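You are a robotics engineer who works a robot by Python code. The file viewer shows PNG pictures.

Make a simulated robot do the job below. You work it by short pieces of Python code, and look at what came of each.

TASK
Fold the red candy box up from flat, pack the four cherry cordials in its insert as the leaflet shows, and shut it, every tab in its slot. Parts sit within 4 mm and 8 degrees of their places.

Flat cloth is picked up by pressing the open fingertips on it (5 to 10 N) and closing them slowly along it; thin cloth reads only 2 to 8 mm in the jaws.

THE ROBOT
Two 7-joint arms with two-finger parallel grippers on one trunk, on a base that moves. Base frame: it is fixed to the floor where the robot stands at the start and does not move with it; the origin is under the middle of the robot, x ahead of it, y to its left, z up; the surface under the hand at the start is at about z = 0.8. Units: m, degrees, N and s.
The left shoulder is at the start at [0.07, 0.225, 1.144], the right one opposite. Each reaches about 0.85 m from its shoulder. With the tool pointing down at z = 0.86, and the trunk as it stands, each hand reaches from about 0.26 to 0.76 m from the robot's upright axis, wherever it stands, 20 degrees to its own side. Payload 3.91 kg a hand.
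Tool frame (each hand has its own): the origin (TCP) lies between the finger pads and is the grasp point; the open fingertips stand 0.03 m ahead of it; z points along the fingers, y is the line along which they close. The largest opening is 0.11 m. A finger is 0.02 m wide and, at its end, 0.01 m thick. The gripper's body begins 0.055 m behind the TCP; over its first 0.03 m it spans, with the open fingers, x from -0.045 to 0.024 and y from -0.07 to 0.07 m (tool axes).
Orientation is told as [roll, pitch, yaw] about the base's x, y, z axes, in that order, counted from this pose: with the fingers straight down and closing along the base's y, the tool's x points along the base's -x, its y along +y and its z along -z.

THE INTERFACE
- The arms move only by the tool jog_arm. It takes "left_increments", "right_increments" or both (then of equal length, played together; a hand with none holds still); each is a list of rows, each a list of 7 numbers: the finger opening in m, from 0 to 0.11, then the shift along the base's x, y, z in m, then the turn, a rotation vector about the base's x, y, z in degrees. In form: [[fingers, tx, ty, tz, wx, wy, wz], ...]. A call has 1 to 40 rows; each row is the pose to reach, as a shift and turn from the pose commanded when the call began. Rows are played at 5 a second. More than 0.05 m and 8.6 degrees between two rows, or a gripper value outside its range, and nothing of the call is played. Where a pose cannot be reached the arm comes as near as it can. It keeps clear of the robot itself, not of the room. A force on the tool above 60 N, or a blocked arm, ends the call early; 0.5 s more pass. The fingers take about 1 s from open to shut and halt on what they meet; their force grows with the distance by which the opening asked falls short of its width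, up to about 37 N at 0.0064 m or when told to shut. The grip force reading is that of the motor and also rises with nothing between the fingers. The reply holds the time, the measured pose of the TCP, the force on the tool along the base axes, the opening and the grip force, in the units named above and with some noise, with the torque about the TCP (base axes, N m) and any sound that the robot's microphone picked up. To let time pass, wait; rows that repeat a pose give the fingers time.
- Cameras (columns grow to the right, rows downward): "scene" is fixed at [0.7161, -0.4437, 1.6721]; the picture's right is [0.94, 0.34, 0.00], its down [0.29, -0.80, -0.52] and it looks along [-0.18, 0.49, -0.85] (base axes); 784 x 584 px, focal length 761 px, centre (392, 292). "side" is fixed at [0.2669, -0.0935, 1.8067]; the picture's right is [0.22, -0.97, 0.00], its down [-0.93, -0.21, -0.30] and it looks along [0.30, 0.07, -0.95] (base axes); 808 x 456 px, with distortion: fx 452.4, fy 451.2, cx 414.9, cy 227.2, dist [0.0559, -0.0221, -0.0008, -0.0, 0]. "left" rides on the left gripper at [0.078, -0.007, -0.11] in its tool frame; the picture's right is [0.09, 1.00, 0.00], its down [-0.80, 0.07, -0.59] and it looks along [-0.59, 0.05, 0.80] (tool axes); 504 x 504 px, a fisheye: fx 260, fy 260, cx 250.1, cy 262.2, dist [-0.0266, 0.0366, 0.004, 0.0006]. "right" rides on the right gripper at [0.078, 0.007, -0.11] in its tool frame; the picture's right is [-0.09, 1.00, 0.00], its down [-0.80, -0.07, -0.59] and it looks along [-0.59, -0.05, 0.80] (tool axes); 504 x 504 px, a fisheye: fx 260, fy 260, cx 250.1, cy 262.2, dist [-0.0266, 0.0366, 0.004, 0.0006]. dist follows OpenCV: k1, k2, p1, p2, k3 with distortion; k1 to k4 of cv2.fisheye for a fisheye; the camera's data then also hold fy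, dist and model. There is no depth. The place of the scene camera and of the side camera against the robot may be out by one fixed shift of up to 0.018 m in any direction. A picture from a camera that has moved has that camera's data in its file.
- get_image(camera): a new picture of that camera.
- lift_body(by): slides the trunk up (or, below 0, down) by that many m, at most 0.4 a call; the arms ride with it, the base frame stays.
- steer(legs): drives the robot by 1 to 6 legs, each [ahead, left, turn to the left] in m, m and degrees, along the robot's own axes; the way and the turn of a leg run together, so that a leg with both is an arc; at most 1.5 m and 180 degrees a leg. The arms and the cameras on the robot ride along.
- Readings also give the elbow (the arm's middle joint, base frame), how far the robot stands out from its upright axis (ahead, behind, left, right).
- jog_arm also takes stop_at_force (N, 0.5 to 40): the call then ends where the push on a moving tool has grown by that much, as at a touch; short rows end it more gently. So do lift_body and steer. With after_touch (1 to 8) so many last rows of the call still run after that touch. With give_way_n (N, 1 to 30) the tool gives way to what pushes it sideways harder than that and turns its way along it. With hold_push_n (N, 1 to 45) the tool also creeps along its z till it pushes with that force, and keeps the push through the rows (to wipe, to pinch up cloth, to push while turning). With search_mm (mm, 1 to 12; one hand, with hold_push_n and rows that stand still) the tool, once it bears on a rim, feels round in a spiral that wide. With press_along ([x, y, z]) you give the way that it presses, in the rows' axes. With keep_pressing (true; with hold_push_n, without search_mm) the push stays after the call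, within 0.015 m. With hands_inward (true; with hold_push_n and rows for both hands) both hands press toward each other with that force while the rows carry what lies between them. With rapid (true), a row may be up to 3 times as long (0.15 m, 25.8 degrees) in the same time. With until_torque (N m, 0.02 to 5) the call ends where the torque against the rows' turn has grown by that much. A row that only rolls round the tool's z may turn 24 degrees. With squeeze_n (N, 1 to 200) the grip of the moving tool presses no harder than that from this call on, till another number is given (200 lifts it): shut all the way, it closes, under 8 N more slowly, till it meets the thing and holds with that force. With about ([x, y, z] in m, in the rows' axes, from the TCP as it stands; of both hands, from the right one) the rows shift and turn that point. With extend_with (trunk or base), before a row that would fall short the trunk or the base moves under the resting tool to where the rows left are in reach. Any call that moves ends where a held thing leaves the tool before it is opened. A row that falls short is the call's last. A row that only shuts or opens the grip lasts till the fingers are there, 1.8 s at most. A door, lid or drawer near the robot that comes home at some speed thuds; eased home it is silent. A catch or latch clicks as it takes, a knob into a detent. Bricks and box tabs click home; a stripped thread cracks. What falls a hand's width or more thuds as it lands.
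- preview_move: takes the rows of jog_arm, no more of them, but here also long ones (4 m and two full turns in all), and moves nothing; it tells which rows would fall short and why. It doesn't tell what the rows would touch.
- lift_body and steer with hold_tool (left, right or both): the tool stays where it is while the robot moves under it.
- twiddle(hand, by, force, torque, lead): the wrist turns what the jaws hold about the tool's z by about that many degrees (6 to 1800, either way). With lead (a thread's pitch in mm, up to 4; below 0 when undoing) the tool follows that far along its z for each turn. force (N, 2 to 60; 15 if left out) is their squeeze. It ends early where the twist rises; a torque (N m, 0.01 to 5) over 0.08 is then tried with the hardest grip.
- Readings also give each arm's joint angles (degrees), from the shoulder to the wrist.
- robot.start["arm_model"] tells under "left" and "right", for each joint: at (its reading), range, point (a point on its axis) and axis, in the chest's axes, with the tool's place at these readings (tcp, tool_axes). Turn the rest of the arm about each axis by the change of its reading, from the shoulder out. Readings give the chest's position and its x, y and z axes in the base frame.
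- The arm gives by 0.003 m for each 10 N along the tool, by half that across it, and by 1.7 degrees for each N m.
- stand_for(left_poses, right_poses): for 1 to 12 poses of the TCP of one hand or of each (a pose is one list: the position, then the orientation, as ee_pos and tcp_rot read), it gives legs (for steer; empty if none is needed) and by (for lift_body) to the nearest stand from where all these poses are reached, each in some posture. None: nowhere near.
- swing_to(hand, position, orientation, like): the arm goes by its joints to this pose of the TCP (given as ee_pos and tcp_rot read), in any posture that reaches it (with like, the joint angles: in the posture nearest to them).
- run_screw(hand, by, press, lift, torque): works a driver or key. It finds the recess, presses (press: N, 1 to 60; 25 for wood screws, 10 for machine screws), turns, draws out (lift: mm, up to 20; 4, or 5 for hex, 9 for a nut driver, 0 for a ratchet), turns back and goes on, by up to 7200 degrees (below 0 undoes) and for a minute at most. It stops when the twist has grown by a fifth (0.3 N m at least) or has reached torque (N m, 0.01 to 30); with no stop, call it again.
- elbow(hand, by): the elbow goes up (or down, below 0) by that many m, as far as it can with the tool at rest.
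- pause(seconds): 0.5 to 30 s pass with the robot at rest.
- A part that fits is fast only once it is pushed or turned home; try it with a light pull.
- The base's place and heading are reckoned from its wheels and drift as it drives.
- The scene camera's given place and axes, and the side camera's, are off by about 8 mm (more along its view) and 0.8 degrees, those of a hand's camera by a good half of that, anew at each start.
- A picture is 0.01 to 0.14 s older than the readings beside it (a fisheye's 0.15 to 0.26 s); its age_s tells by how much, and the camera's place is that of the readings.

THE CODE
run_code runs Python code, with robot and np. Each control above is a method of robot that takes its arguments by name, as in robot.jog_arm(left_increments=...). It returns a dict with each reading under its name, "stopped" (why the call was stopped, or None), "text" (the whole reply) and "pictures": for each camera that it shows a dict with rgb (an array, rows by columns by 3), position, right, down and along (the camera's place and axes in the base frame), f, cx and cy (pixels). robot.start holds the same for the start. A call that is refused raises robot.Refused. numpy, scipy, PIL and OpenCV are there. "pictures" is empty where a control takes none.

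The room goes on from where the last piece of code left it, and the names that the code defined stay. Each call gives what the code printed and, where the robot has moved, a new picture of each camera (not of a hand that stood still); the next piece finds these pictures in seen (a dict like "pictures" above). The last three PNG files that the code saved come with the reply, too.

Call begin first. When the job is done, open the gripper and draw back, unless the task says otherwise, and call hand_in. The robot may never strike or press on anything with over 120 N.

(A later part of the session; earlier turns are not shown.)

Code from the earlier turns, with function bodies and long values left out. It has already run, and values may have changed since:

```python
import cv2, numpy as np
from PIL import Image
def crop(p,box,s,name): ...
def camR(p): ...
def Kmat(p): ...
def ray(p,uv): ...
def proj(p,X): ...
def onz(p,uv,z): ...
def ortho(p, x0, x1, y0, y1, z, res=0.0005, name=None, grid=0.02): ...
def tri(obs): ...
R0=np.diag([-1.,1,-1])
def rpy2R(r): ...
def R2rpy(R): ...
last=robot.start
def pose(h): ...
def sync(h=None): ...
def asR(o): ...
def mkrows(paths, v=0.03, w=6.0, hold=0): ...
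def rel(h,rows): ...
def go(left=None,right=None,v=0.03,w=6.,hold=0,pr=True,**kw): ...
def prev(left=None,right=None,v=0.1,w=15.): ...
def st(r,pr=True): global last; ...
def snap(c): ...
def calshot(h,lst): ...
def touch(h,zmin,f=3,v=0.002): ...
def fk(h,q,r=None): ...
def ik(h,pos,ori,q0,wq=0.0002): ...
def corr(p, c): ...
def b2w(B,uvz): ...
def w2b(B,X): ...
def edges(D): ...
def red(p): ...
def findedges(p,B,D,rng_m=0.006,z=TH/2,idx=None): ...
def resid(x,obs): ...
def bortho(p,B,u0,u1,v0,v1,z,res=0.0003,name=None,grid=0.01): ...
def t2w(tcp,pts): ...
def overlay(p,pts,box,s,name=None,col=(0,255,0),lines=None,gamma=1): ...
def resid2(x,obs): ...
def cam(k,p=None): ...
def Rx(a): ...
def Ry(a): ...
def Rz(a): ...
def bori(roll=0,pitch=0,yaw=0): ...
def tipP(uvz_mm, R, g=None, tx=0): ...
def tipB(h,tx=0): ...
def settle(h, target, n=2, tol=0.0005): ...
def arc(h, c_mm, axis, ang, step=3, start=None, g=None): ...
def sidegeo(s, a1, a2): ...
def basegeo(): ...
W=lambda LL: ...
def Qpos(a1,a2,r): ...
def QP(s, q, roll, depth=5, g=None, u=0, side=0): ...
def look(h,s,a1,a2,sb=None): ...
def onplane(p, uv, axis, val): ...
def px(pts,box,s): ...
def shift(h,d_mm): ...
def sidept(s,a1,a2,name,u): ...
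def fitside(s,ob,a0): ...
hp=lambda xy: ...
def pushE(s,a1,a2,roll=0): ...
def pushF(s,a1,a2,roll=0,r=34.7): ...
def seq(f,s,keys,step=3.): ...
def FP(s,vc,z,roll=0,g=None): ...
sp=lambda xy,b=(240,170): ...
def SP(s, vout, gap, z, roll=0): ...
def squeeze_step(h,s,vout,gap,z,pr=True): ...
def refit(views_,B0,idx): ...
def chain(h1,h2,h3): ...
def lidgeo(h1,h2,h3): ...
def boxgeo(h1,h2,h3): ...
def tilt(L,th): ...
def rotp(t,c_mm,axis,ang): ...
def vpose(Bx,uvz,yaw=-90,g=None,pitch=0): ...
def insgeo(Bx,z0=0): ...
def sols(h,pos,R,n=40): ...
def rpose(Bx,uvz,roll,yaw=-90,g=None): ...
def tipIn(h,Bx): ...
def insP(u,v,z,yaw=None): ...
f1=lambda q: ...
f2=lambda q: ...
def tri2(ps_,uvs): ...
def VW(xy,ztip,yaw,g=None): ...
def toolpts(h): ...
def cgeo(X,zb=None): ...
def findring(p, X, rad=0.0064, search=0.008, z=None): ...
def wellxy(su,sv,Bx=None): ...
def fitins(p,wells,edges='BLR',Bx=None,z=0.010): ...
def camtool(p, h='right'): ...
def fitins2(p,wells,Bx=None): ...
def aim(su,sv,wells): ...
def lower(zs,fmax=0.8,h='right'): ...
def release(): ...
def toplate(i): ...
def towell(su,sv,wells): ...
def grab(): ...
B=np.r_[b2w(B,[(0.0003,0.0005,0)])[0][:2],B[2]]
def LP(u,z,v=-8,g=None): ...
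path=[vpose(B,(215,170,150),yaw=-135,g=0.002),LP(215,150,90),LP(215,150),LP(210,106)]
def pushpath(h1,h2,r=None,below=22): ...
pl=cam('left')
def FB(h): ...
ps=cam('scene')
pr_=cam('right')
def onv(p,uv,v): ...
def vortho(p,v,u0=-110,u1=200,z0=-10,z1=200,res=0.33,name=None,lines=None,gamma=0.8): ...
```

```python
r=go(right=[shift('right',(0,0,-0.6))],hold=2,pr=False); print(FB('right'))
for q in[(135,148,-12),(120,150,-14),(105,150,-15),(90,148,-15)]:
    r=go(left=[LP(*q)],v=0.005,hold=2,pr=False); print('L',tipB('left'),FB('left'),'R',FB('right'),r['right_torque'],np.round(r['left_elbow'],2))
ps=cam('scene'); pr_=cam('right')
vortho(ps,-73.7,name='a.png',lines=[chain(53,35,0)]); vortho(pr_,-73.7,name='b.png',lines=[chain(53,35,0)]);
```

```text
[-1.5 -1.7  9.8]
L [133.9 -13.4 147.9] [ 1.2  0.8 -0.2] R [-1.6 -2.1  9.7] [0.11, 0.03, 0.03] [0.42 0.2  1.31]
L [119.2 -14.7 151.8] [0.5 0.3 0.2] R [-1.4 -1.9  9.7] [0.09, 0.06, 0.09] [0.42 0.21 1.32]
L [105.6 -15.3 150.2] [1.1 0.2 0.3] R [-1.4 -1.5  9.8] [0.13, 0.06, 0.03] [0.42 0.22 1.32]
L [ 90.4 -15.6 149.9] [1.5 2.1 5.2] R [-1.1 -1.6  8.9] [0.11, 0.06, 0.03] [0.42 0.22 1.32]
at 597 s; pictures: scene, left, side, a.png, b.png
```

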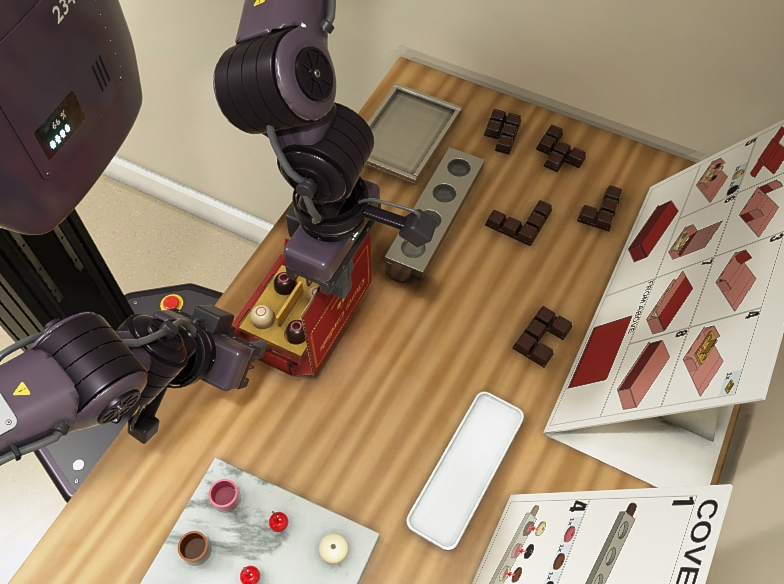

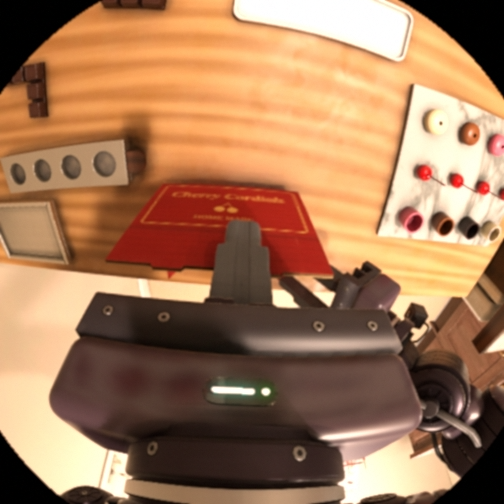

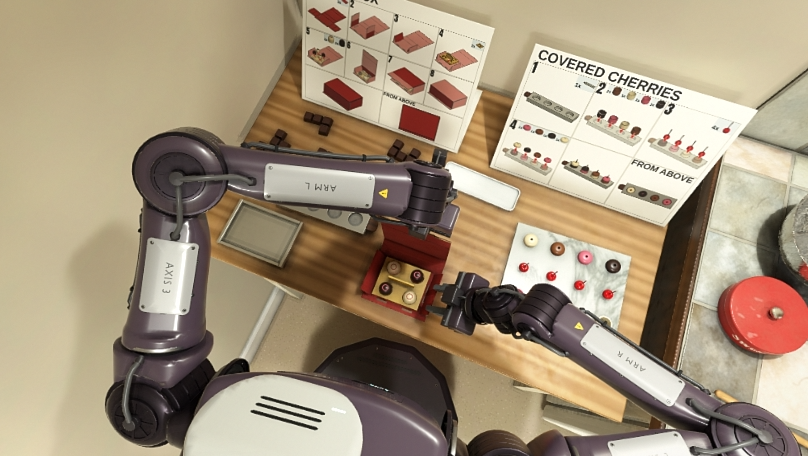

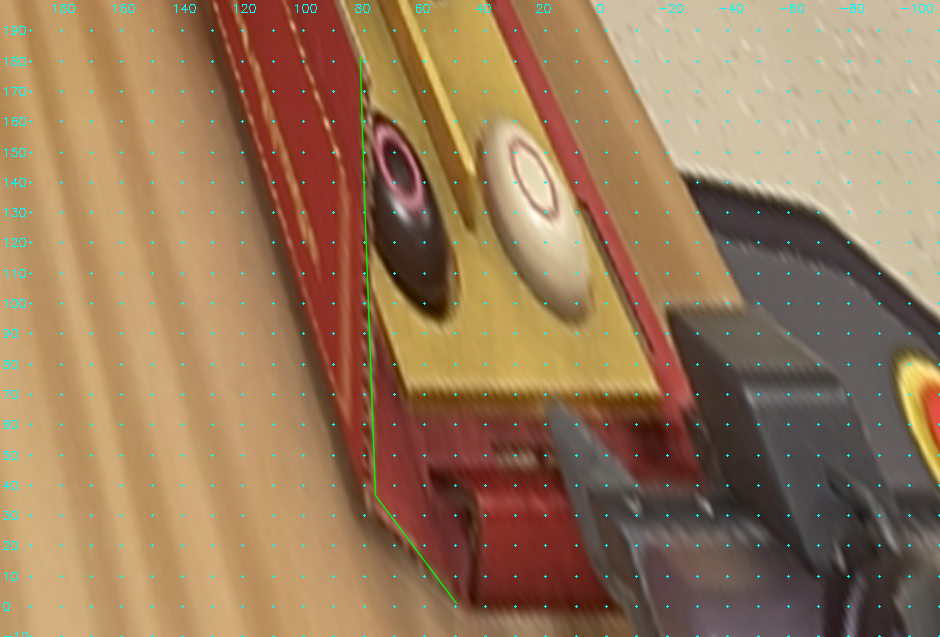

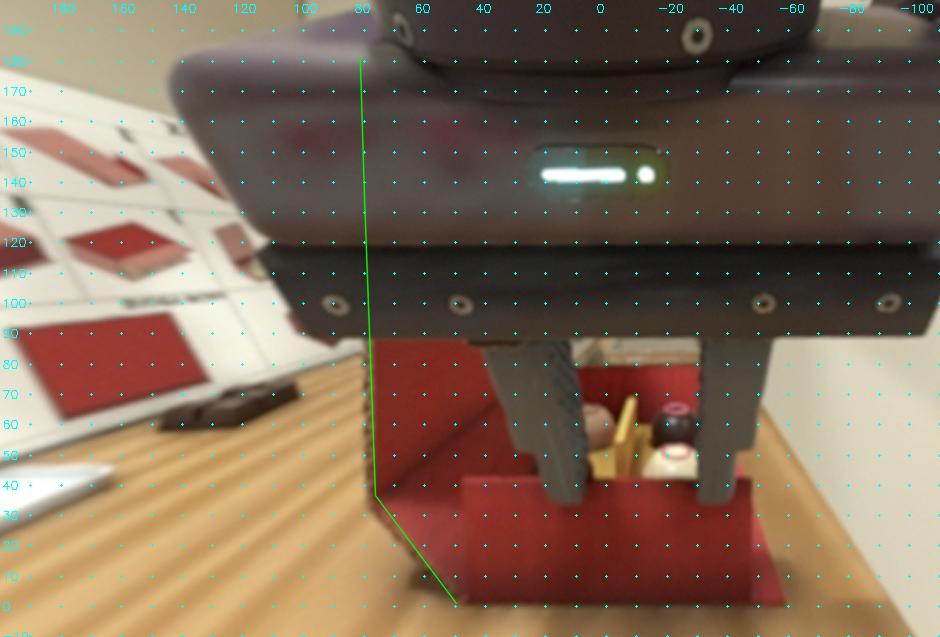

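```python
for q in[(90,156,-15),(75,156,-15),(60,152,-15),(45,146,-15)]:
    r=go(left=[LP(*q)],v=0.005,hold=2,pr=False); print('L',tipB('left'),FB('left'),'R',FB('right'),r['right_torque'],np.round(r['left_elbow'],2))
ps=cam('scene'); vortho(ps,-73.7,name='a.png',lines=[chain(52,57,0)])
r=go(left=[LP(80,158,-15),LP(115,158,-15)],v=0.008,hold=3)
ps=cam('scene'); vortho(ps,-73.7,name='b.png',lines=[chain(44,46,0)])
def LPP(u,z,v,pitch):
    R=Rz(B[2])@Ry(pitch)@Rz(-180)@R0
    return (b2w(B,np.array([u,v,z])/1000.)[0]-R@np.array([-0.010,0,0.03]),R,None)
def wallpt(h1,r=37):
    a=np.radians(h1); return 49.5+r*np.cos(a)+np.sin(a),1+r*np.sin(a)-np.cos(a)
for pitch in(25,18):
    prev(left=[LPP(130,120,-50,pitch),LPP(100,30,-50,pitch)]+[LPP(*wallpt(h),-50,pitch) for h in(45,60,75,92)])
```

```text
L [ 88.9 -16.9 156.3] [ 0.8 -0.  -0.3] R [-1.1 -1.4  9. ] [0.1, 0.05, 0.02] [0.42 0.22 1.32]
L [ 76.5 -15.4 156.1] [0.6 0.2 0.6] R [-1.2 -1.2  9.3] [0.08, 0.01, 0.06] [0.41 0.23 1.32]
L [ 60.4 -16.5 152.1] [0.8 0.1 0.3] R [-1.6 -1.1  9.4] [0.11, 0.08, 0.06] [0.42 0.23 1.32]
L [ 44.2 -16.9 146.4] [0.8 0.2 0.5] R [-1.  -1.4  9.4] [0.08, 0.05, 0.07] [0.42 0.24 1.32]
L [ 0.5519 -0.0524  0.9881] [  0.1  -0.1 172.4] F [0.4 0.1 0.1] T [-0.05  0.03 -0.01] w 0.0001 g 27.1 q [ 122    1 -113   87  -69   33  -11] el [0.42 0.21 1.32]
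R [ 0.4151 -0.1101  0.8691] [ -0.2 -35.7  82.4] F [-1.  -0.8  9.6] T [0.12 0.05 0.03] w 0.0354 g 0.1 q [  99   72 -120  138  -40   -1   66] el [ 0.27 -0.51  1.17]
t 603.8 stopped None ["left joints allow a turn about the tool's z of: [180.0, -190.0]"]
left hand would fall short: row 2, 3 (row 2: the arm would meet the robot's body; short by 0.021 m and 8.0 degrees; another posture of the arm reaches the last pose; with extend_with the robot looks for a place from which the rows are in reach)
left hand would fall short: row 2, 3 (row 2: the arm would meet the robot's body; short by 0.009 m and 3.0 degrees; another posture of the arm reaches the last pose; with extend_with the robot looks for a place from which the rows are in reach)
at 604 s; pictures: scene, left, side, a.png, b.png
```

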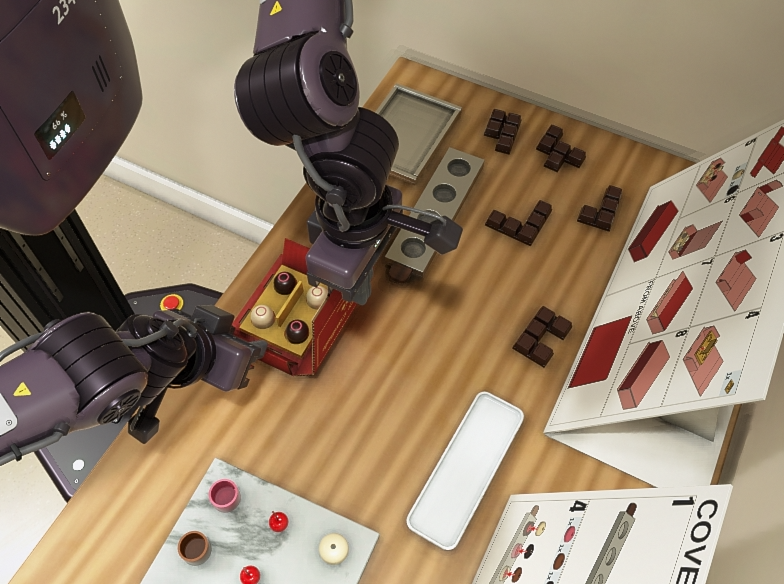

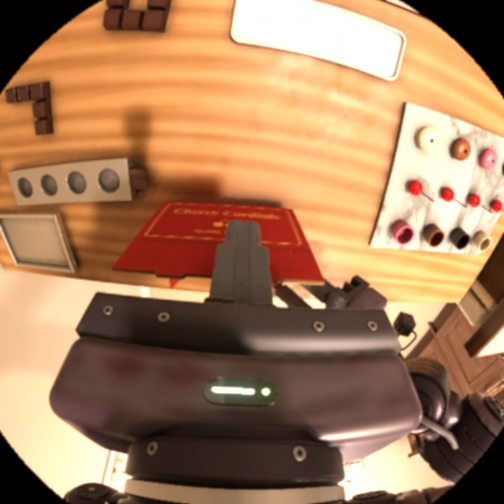

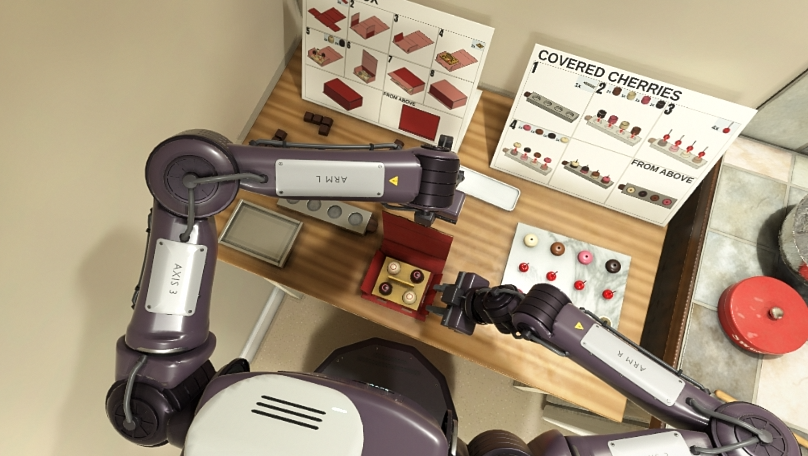

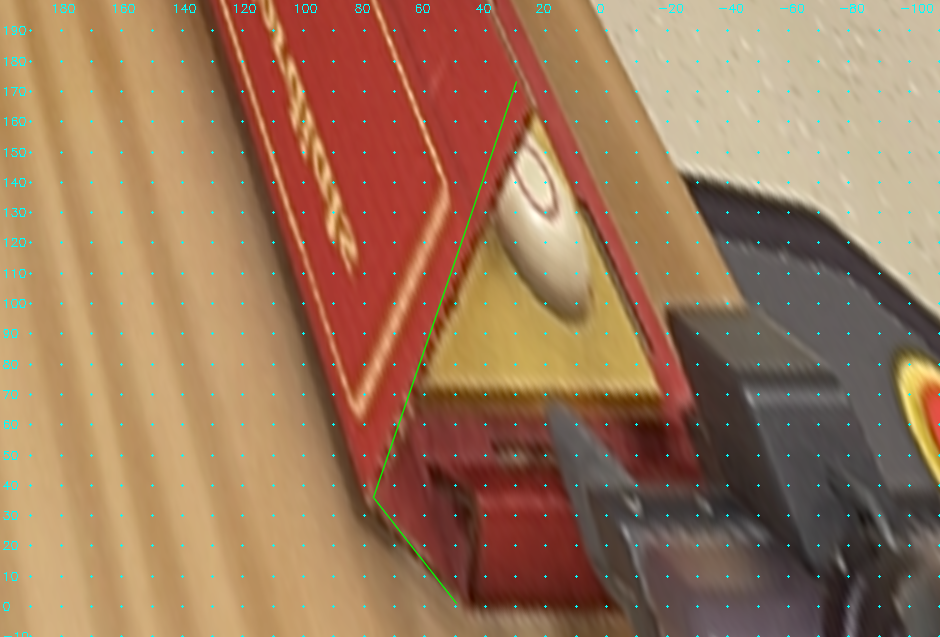

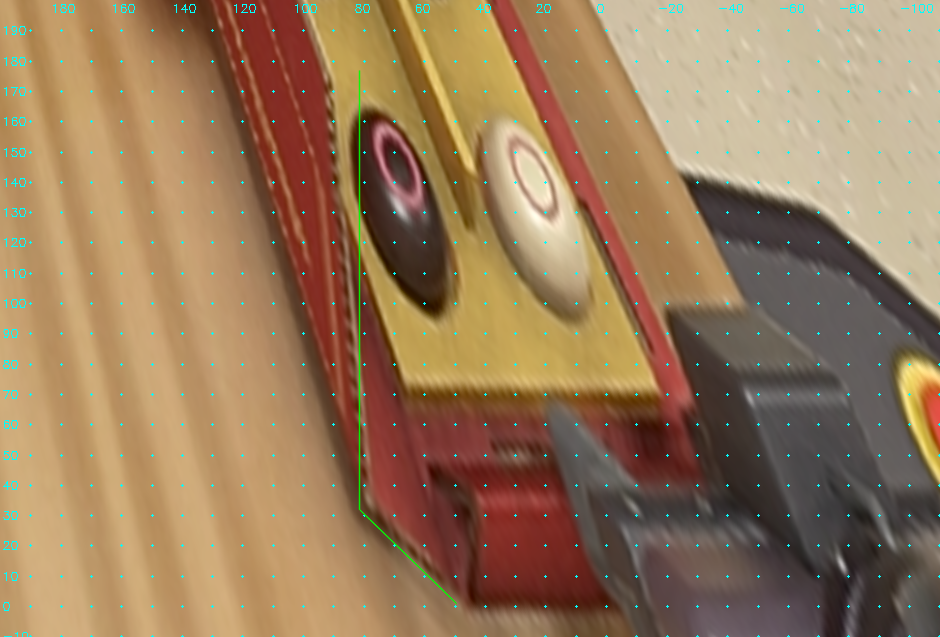

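```python
def LPP(u,z,v,pitch,roll=0):
    R=Rz(B[2])@Ry(pitch)@Rx(roll)@Rz(-180)@R0
    return (b2w(B,np.array([u,v,z])/1000.)[0]-R@np.array([-0.010,0,0.03]),R,None)
for v,pitch,roll in[(-50,25,-12),(-45,25,-18),(-35,25,-8)]:
    print(v,pitch,roll); prev(left=[LPP(125,130,v,pitch,roll),LPP(95,30,v,pitch,roll)]+[LPP(*wallpt(h),v,pitch,roll) for h in(45,60,75,92)])
```

```text
-50 25 -12
every row is in reach
-45 25 -18
every row is in reach
-35 25 -8
every row is in reach
at 604 s; pictures: scene, side
```

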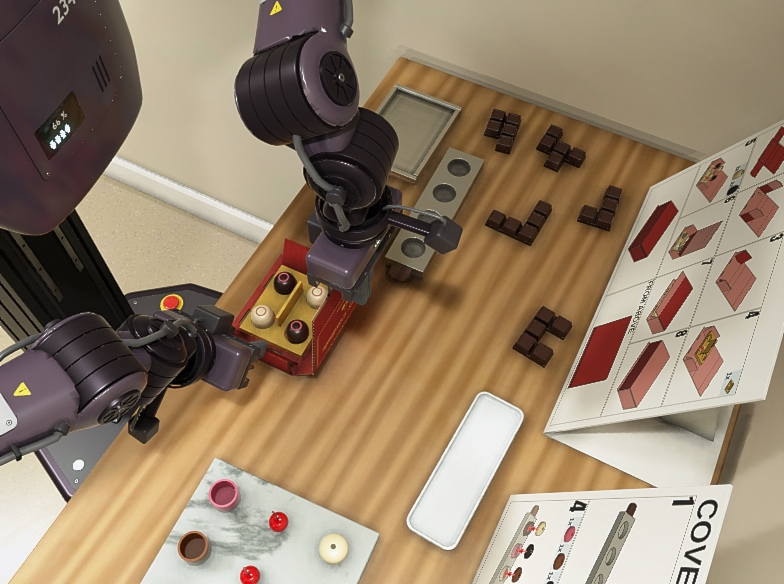

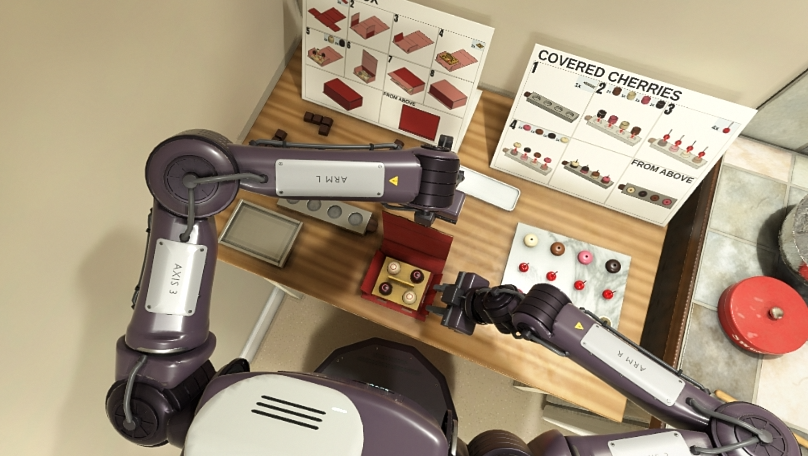

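```python
PV,PP,PR=-50,25,-12
r=go(left=[LP(135,158,-15),LPP(135,140,-40,PP,PR),LPP(108,50,PV,PP,PR),LPP(100,26,PV,PP,PR)],v=0.012,w=4,hold=2)
ps=cam('scene'); pl=cam('left'); pr_=cam('right')
vortho(pr_,-50,name='b.png',lines=[chain(48,38,0)]); overlay(pl,None,(50,100,450,330),2.5,'a.png',lines=boxgeo(48,38,0))
```

```text
L [ 0.5523 -0.0813  0.8485] [ 11.7 -24.8 172.3] F [ 0.7 -0.  -0.1] T [-0.01  0.03  0.  ] w 0.0001 g 26.9 q [  98  -10 -123   57  -64   52  -25] el [0.45 0.15 1.19]
R [ 0.4152 -0.1101  0.869 ] [ -0.1 -35.7  82.3] F [-0.7 -0.8  9. ] T [0.09 0.06 0.  ] w 0.0354 g 0.3 q [  99   72 -120  138  -40   -1   66] el [ 0.27 -0.51  1.17]
t 608.5 stopped None ["left joints allow a turn about the tool's z of: [180.0, -210.0]"]
at 608 s; pictures: scene, left, side, b.png, a.png
```

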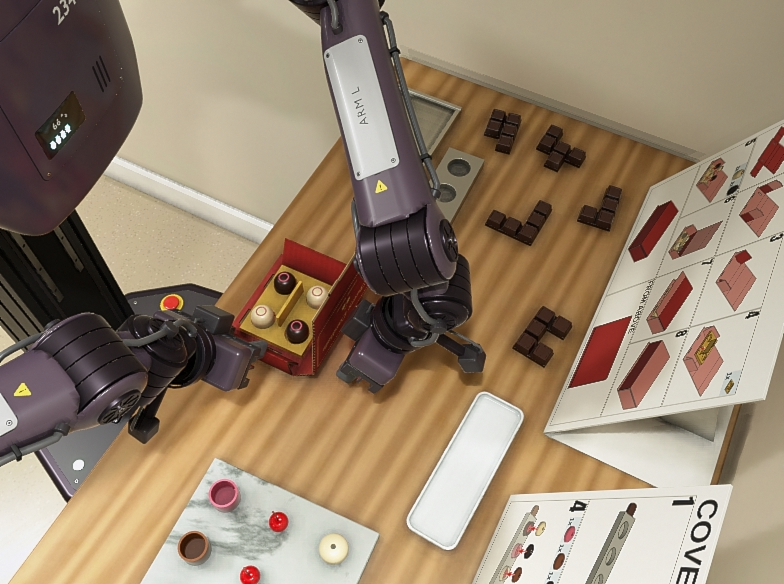

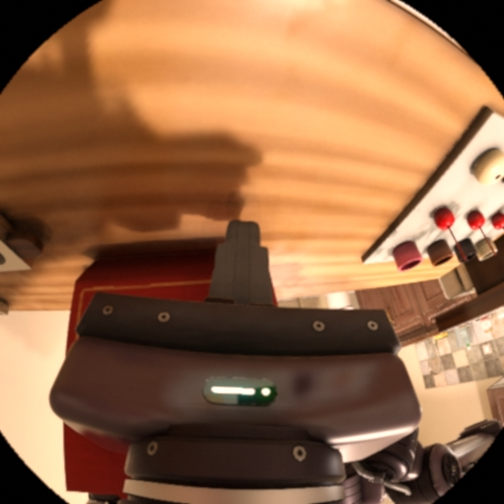

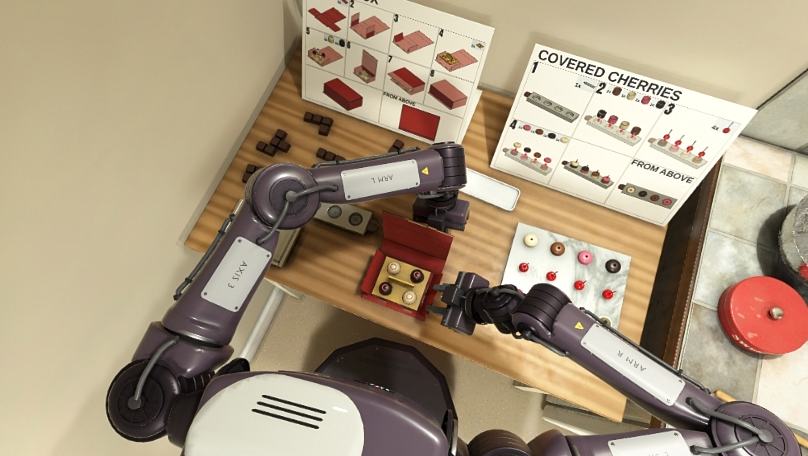

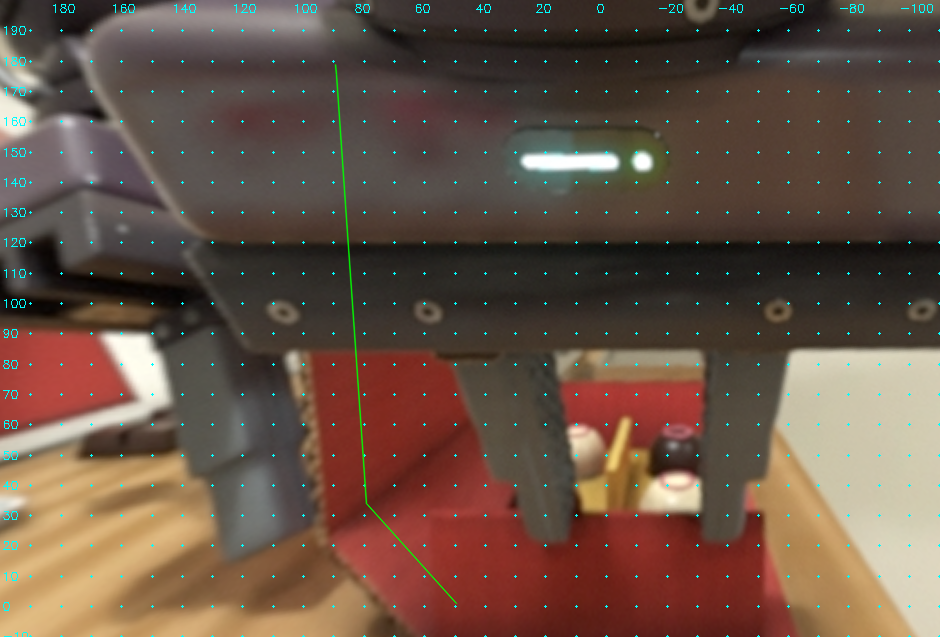

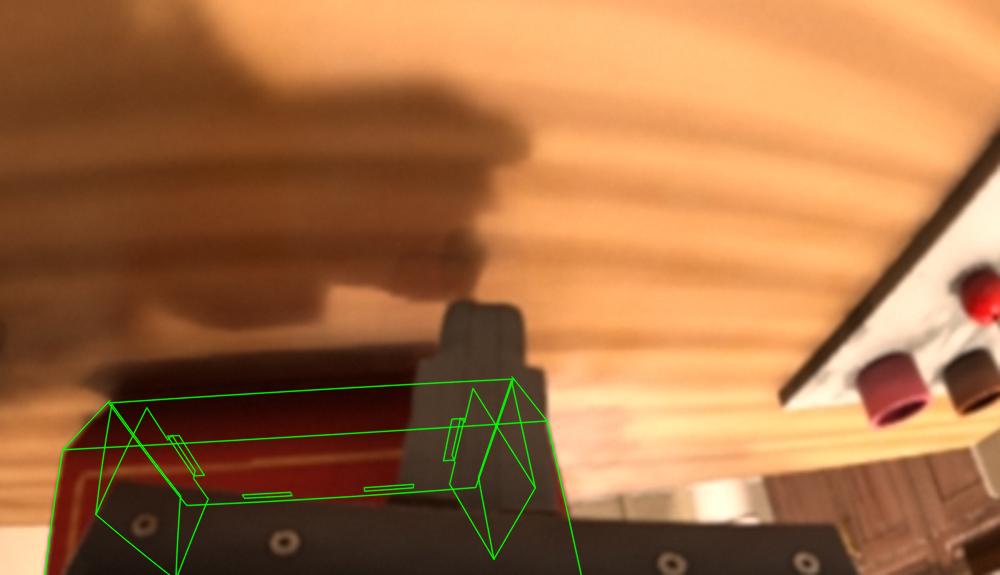

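```python
r=go(right=[shift('right',(0,0,-0.7))],hold=2,pr=False); print(FB('right'))
r=go(left=[LPP(83,24,PV,PP,PR)],v=0.004,hold=1,pr=False); print(FB('left'))
for h in(44,48,52,56,60,64,68):
    r=go(left=[LPP(*wallpt(h,36),PV,PP,PR)],v=0.0015,hold=2,pr=False); f=FB('left'); print(h,'L',tipB('left',-10),f,'R',FB('right'),r['right_torque'])
    if np.linalg.norm(f)>7: break
ps=cam('scene'); pr_=cam('right')
vortho(pr_,-73.7,name='b.png',lines=[chain(h,38,0)]); overlay(ps,None,(200,200,420,400),4,'a.png',lines=boxgeo(h,38,0)); print(h)
```

```text
[-0.5 -1.2  9.3]
[ 0.5  0.7 -0.1]
44 L [ 75.5 -50.8  24.7] [0.8 0.4 0. ] R [-0.9 -1.   9.2] [0.09, 0.06, 0.03]
48 L [ 74.6 -50.3  25.7] [ 2.3  0.  -1.8] R [-1.5 -0.8  9. ] [0.1, 0.07, 0.05]
52 L [ 72.5 -51.3  28.5] [ 2.5  1.  -2.3] R [-1.4 -1.7  9.1] [0.09, 0.03, 0.0]
56 L [ 71.7 -50.9  29.5] [ 2.4  0.5 -2.7] R [-1.7 -1.3  9.2] [0.09, 0.05, 0.03]
60 L [ 68.9 -50.5  31. ] [ 2.8  0.6 -3.2] R [-1.6 -1.7  8.7] [0.11, 0.06, 0.06]
64 L [ 66.3 -51.   32.2] [ 2.7  0.6 -3.2] R [-2.  -0.8  9.2] [0.13, 0.07, 0.09]
68 L [ 64.1 -50.6  32.1] [ 3.2  1.2 -2. ] R [-2.3 -1.4  9. ] [0.1, 0.09, 0.09]
68
at 618 s; pictures: scene, left, side, b.png, a.png
```

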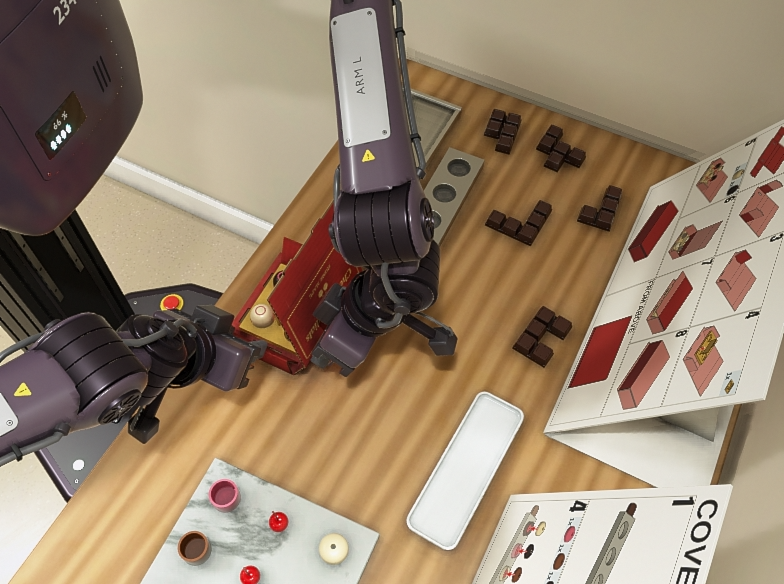

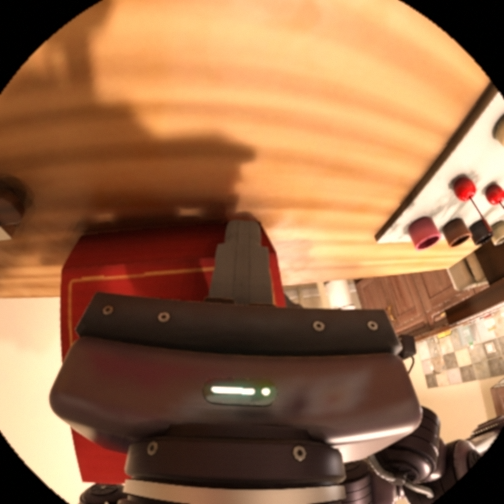

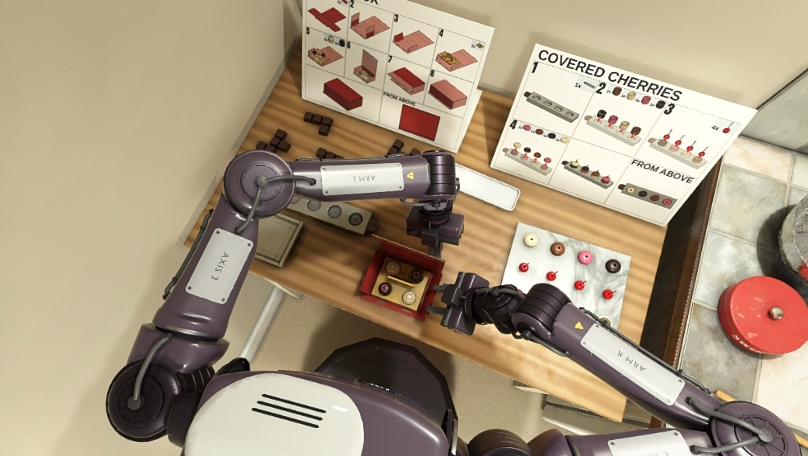

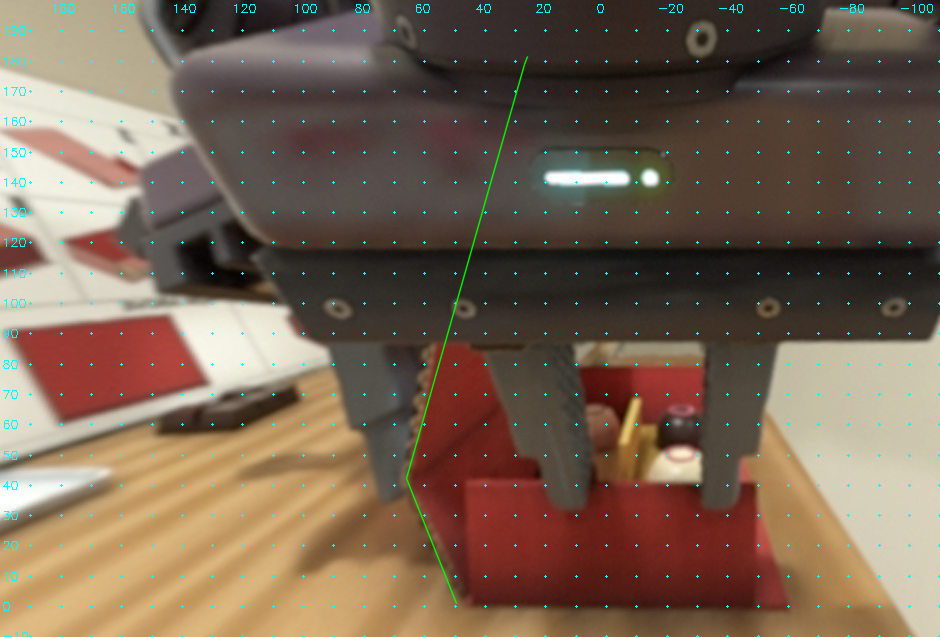

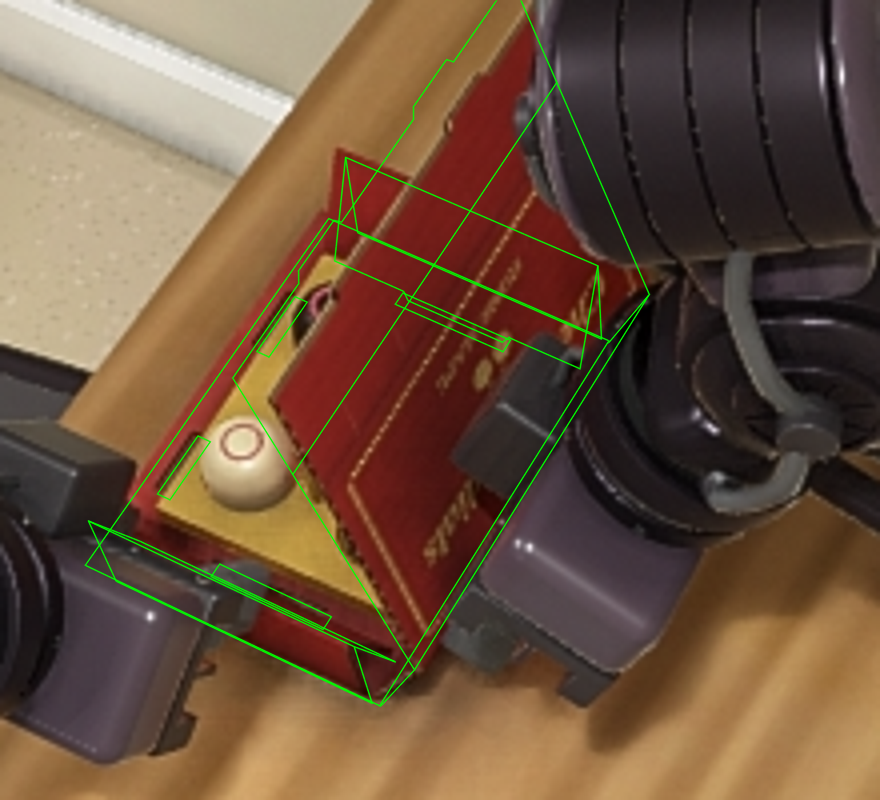

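```python
for h in(72,76,80,84,88,91,94):
    r=go(left=[LPP(*wallpt(h,35),PV,PP,PR)],v=0.0015,hold=2,pr=False); f=FB('left'); print(h,'L',tipB('left',-10),f,'R',FB('right'),r['right_torque'])
    if np.linalg.norm(f)>6: break
ps=cam('scene'); pr_=cam('right'); pd=cam('side')
vortho(pr_,-73.7,name='b.png',lines=[chain(90,35,0)]); overlay(ps,None,(150,150,420,400),3.6,'a.png',lines=boxgeo(90,35,0)); overlay(pd,None,(330,200,490,340),6,'c.png',lines=boxgeo(90,35,0)); print(h)
```

```text
72 L [ 62.7 -50.1  33.2] [ 4.7  1.  -0.8] R [-2.9 -0.1 10.5] [0.17, 0.07, 0.09]
76 L [ 59.8 -51.6  35.9] [ 4.2  0.7 -1.6] R [-2.9 -0.1  9.8] [0.09, 0.14, 0.04]
80 L [ 57.7 -51.6  35.9] [ 4.2  0.3 -1.1] R [-3.3 -0.5 10.4] [0.15, 0.15, 0.09]
84 L [ 55.  -52.   35.7] [ 4.4  0.8 -1.1] R [-2.8 -0.2 10.2] [0.19, 0.16, 0.09]
88 L [ 52.7 -51.9  36.8] [ 4.8 -0.2 -0.5] R [-3.4 -0.5 10. ] [0.18, 0.16, 0.05]
91 L [ 51.9 -51.5  36.7] [ 4.9 -0.3 -0. ] R [-3.3 -0.   9.8] [0.15, 0.19, 0.04]
94 L [ 49.6 -50.8  38. ] [ 4.3  0.6 -0.3] R [-3.3  0.4  9.6] [0.18, 0.23, 0.07]
94
at 624 s; pictures: scene, left, side, b.png, a.png, c.png
```

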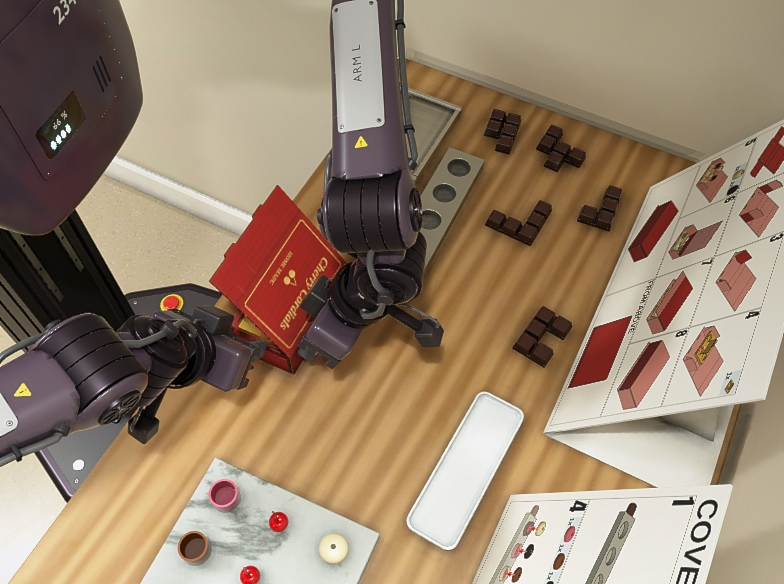

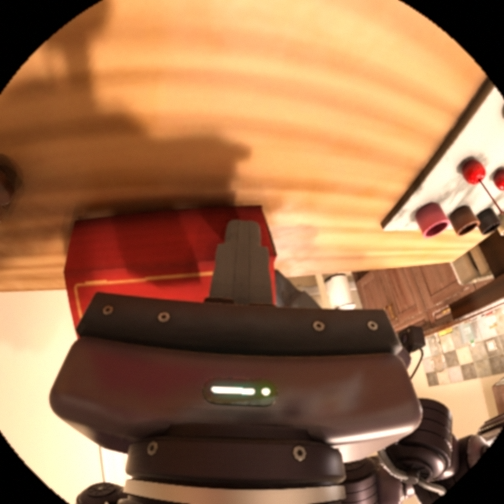

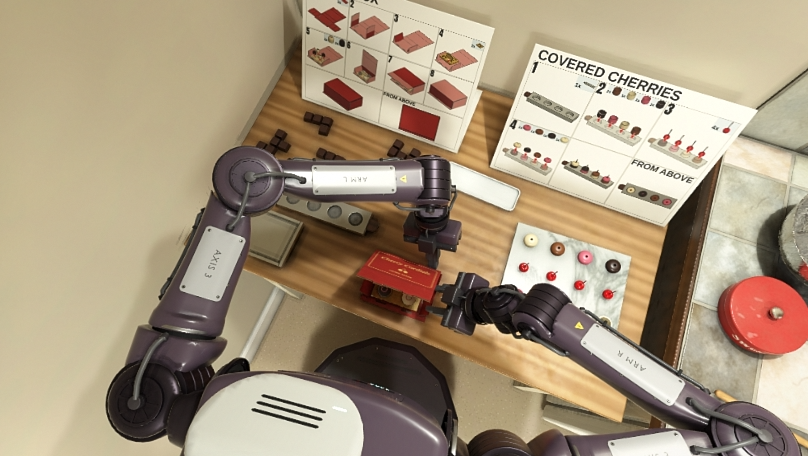

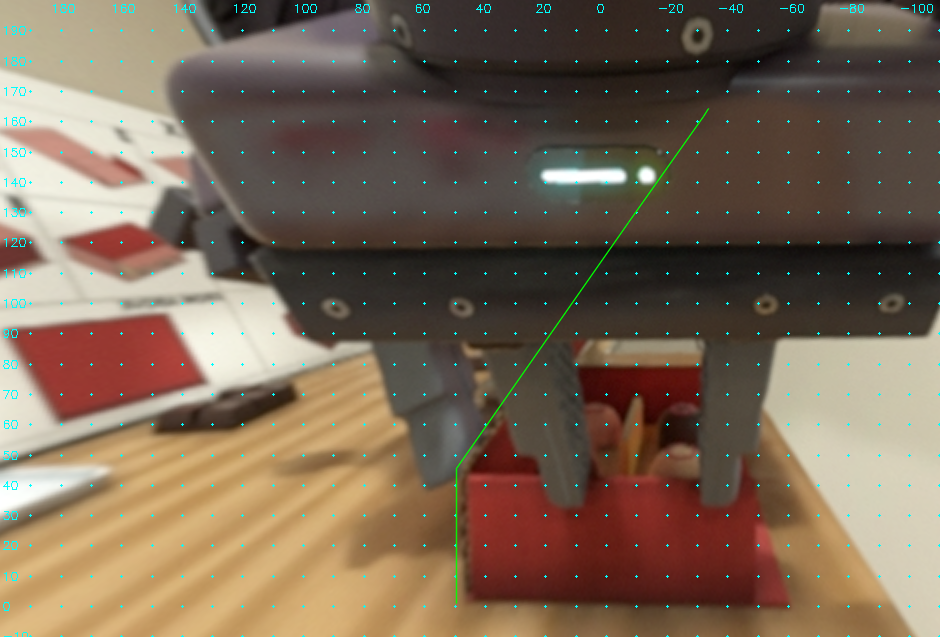

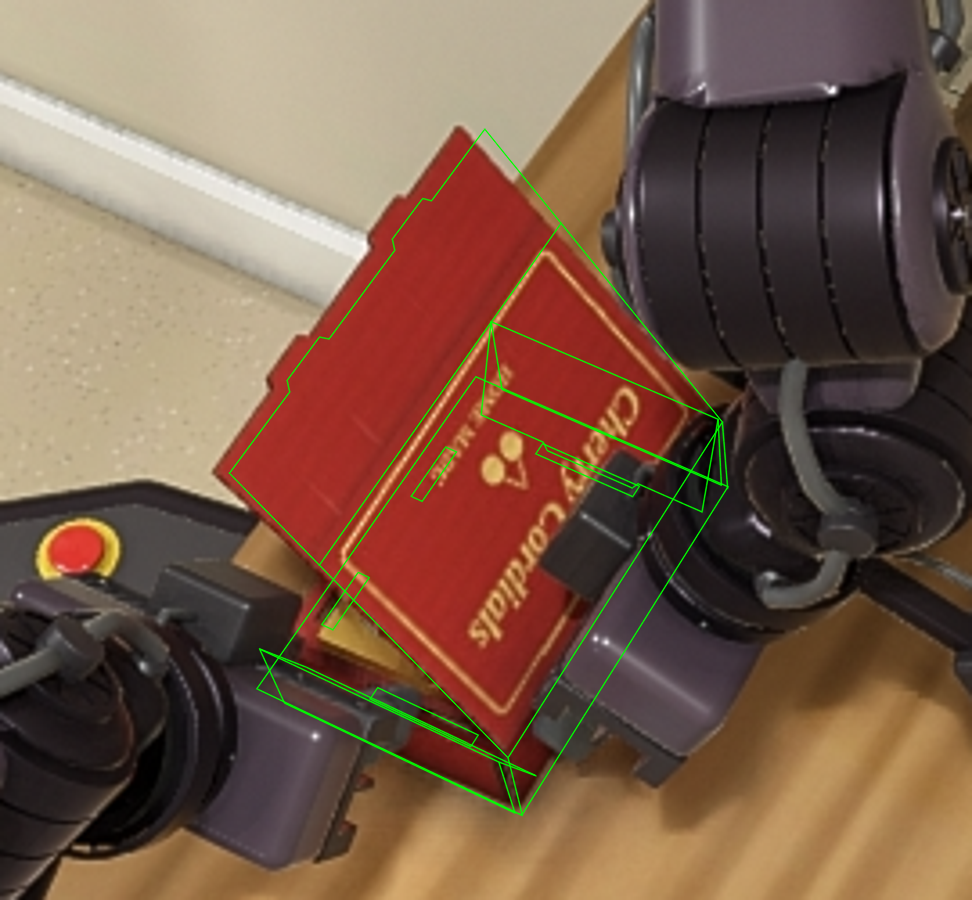

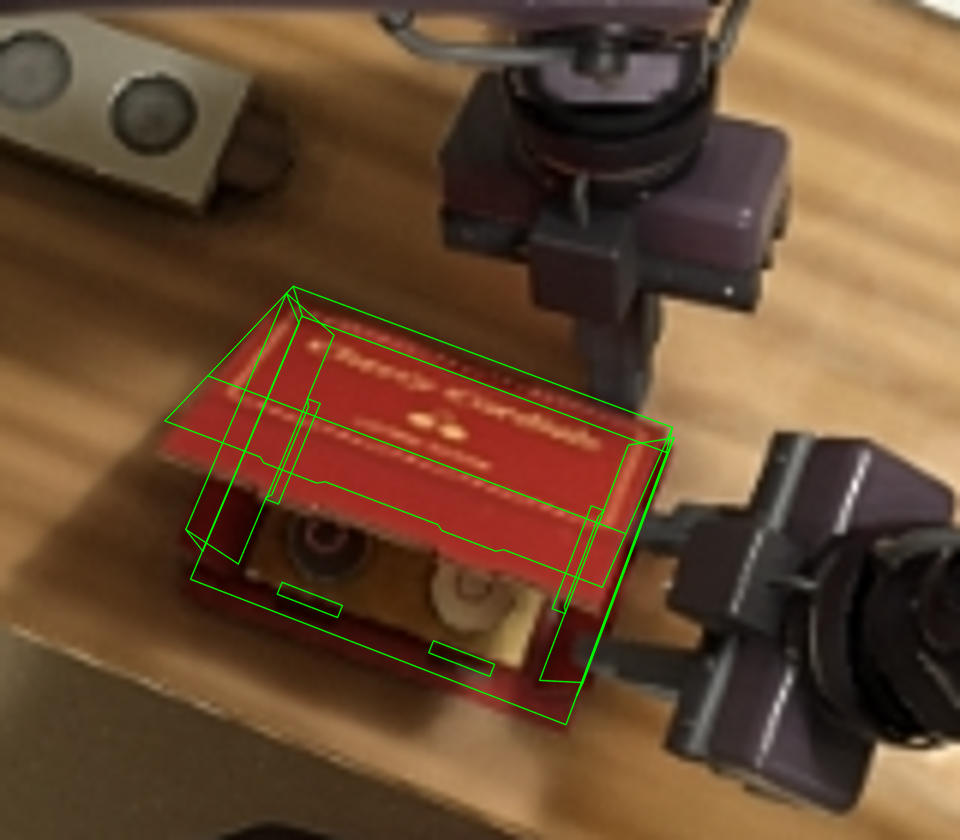

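```python
r=st(robot.pause(seconds=3),False)
for h in(85,78,70,62):
    r=go(left=[LPP(*wallpt(h,35),PV,PP,PR)],v=0.002,hold=2,pr=False); print(h,'L',tipB('left',-10),FB('left'),'R',FB('right'))
r=go(left=[LPP(95,40,PV,PP,PR),LPP(115,70,-20,PP,PR)],v=0.008,hold=3)
ps=cam('scene'); pr_=cam('right'); pd=cam('side')
vortho(pr_,-73.7,name='b.png',lines=[chain(80,35,0)]); overlay(ps,None,(150,150,420,400),3.6,'a.png',lines=boxgeo(80,35,0)); overlay(pd,None,(330,200,490,340),6,'c.png',lines=boxgeo(80,35,0))
```

```text
85 L [ 53.5 -50.9  36.7] [ 0.6 -0.3  0. ] R [-2.5 -0.1  9.3]
78 L [ 57.1 -51.7  34.2] [ 0.  -0.2 -0.1] R [-2.3 -0.   9. ]
70 L [ 61.5 -50.7  32.7] [-0.4  0.5 -0.1] R [-2.  -0.3  8.8]
62 L [ 67.  -52.   32.5] [ 0.6  0.2 -0.4] R [-1.9 -0.3  9.2]
L [ 0.5728 -0.0534  0.8933] [ 11.9 -25.1 172.3] F [ 0.1 -0.   0.3] T [0.02 0.03 0.02] w 0.0001 g 27.6 q [ 104   -7 -124   58  -68   57  -29] el [0.45 0.17 1.22]
R [ 0.4154 -0.1097  0.8688] [  0.3 -35.8  81.9] F [-1.6 -0.3  9.5] T [0.14 0.21 0.03] w 0.0356 g 1.2 q [  99   72 -120  138  -40    0   66] el [ 0.27 -0.51  1.17]
t 634.1 stopped None ["left joints allow a turn about the tool's z of: [180.0, -210.0]"]
at 634 s; pictures: scene, left, side, b.png, a.png, c.png
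```

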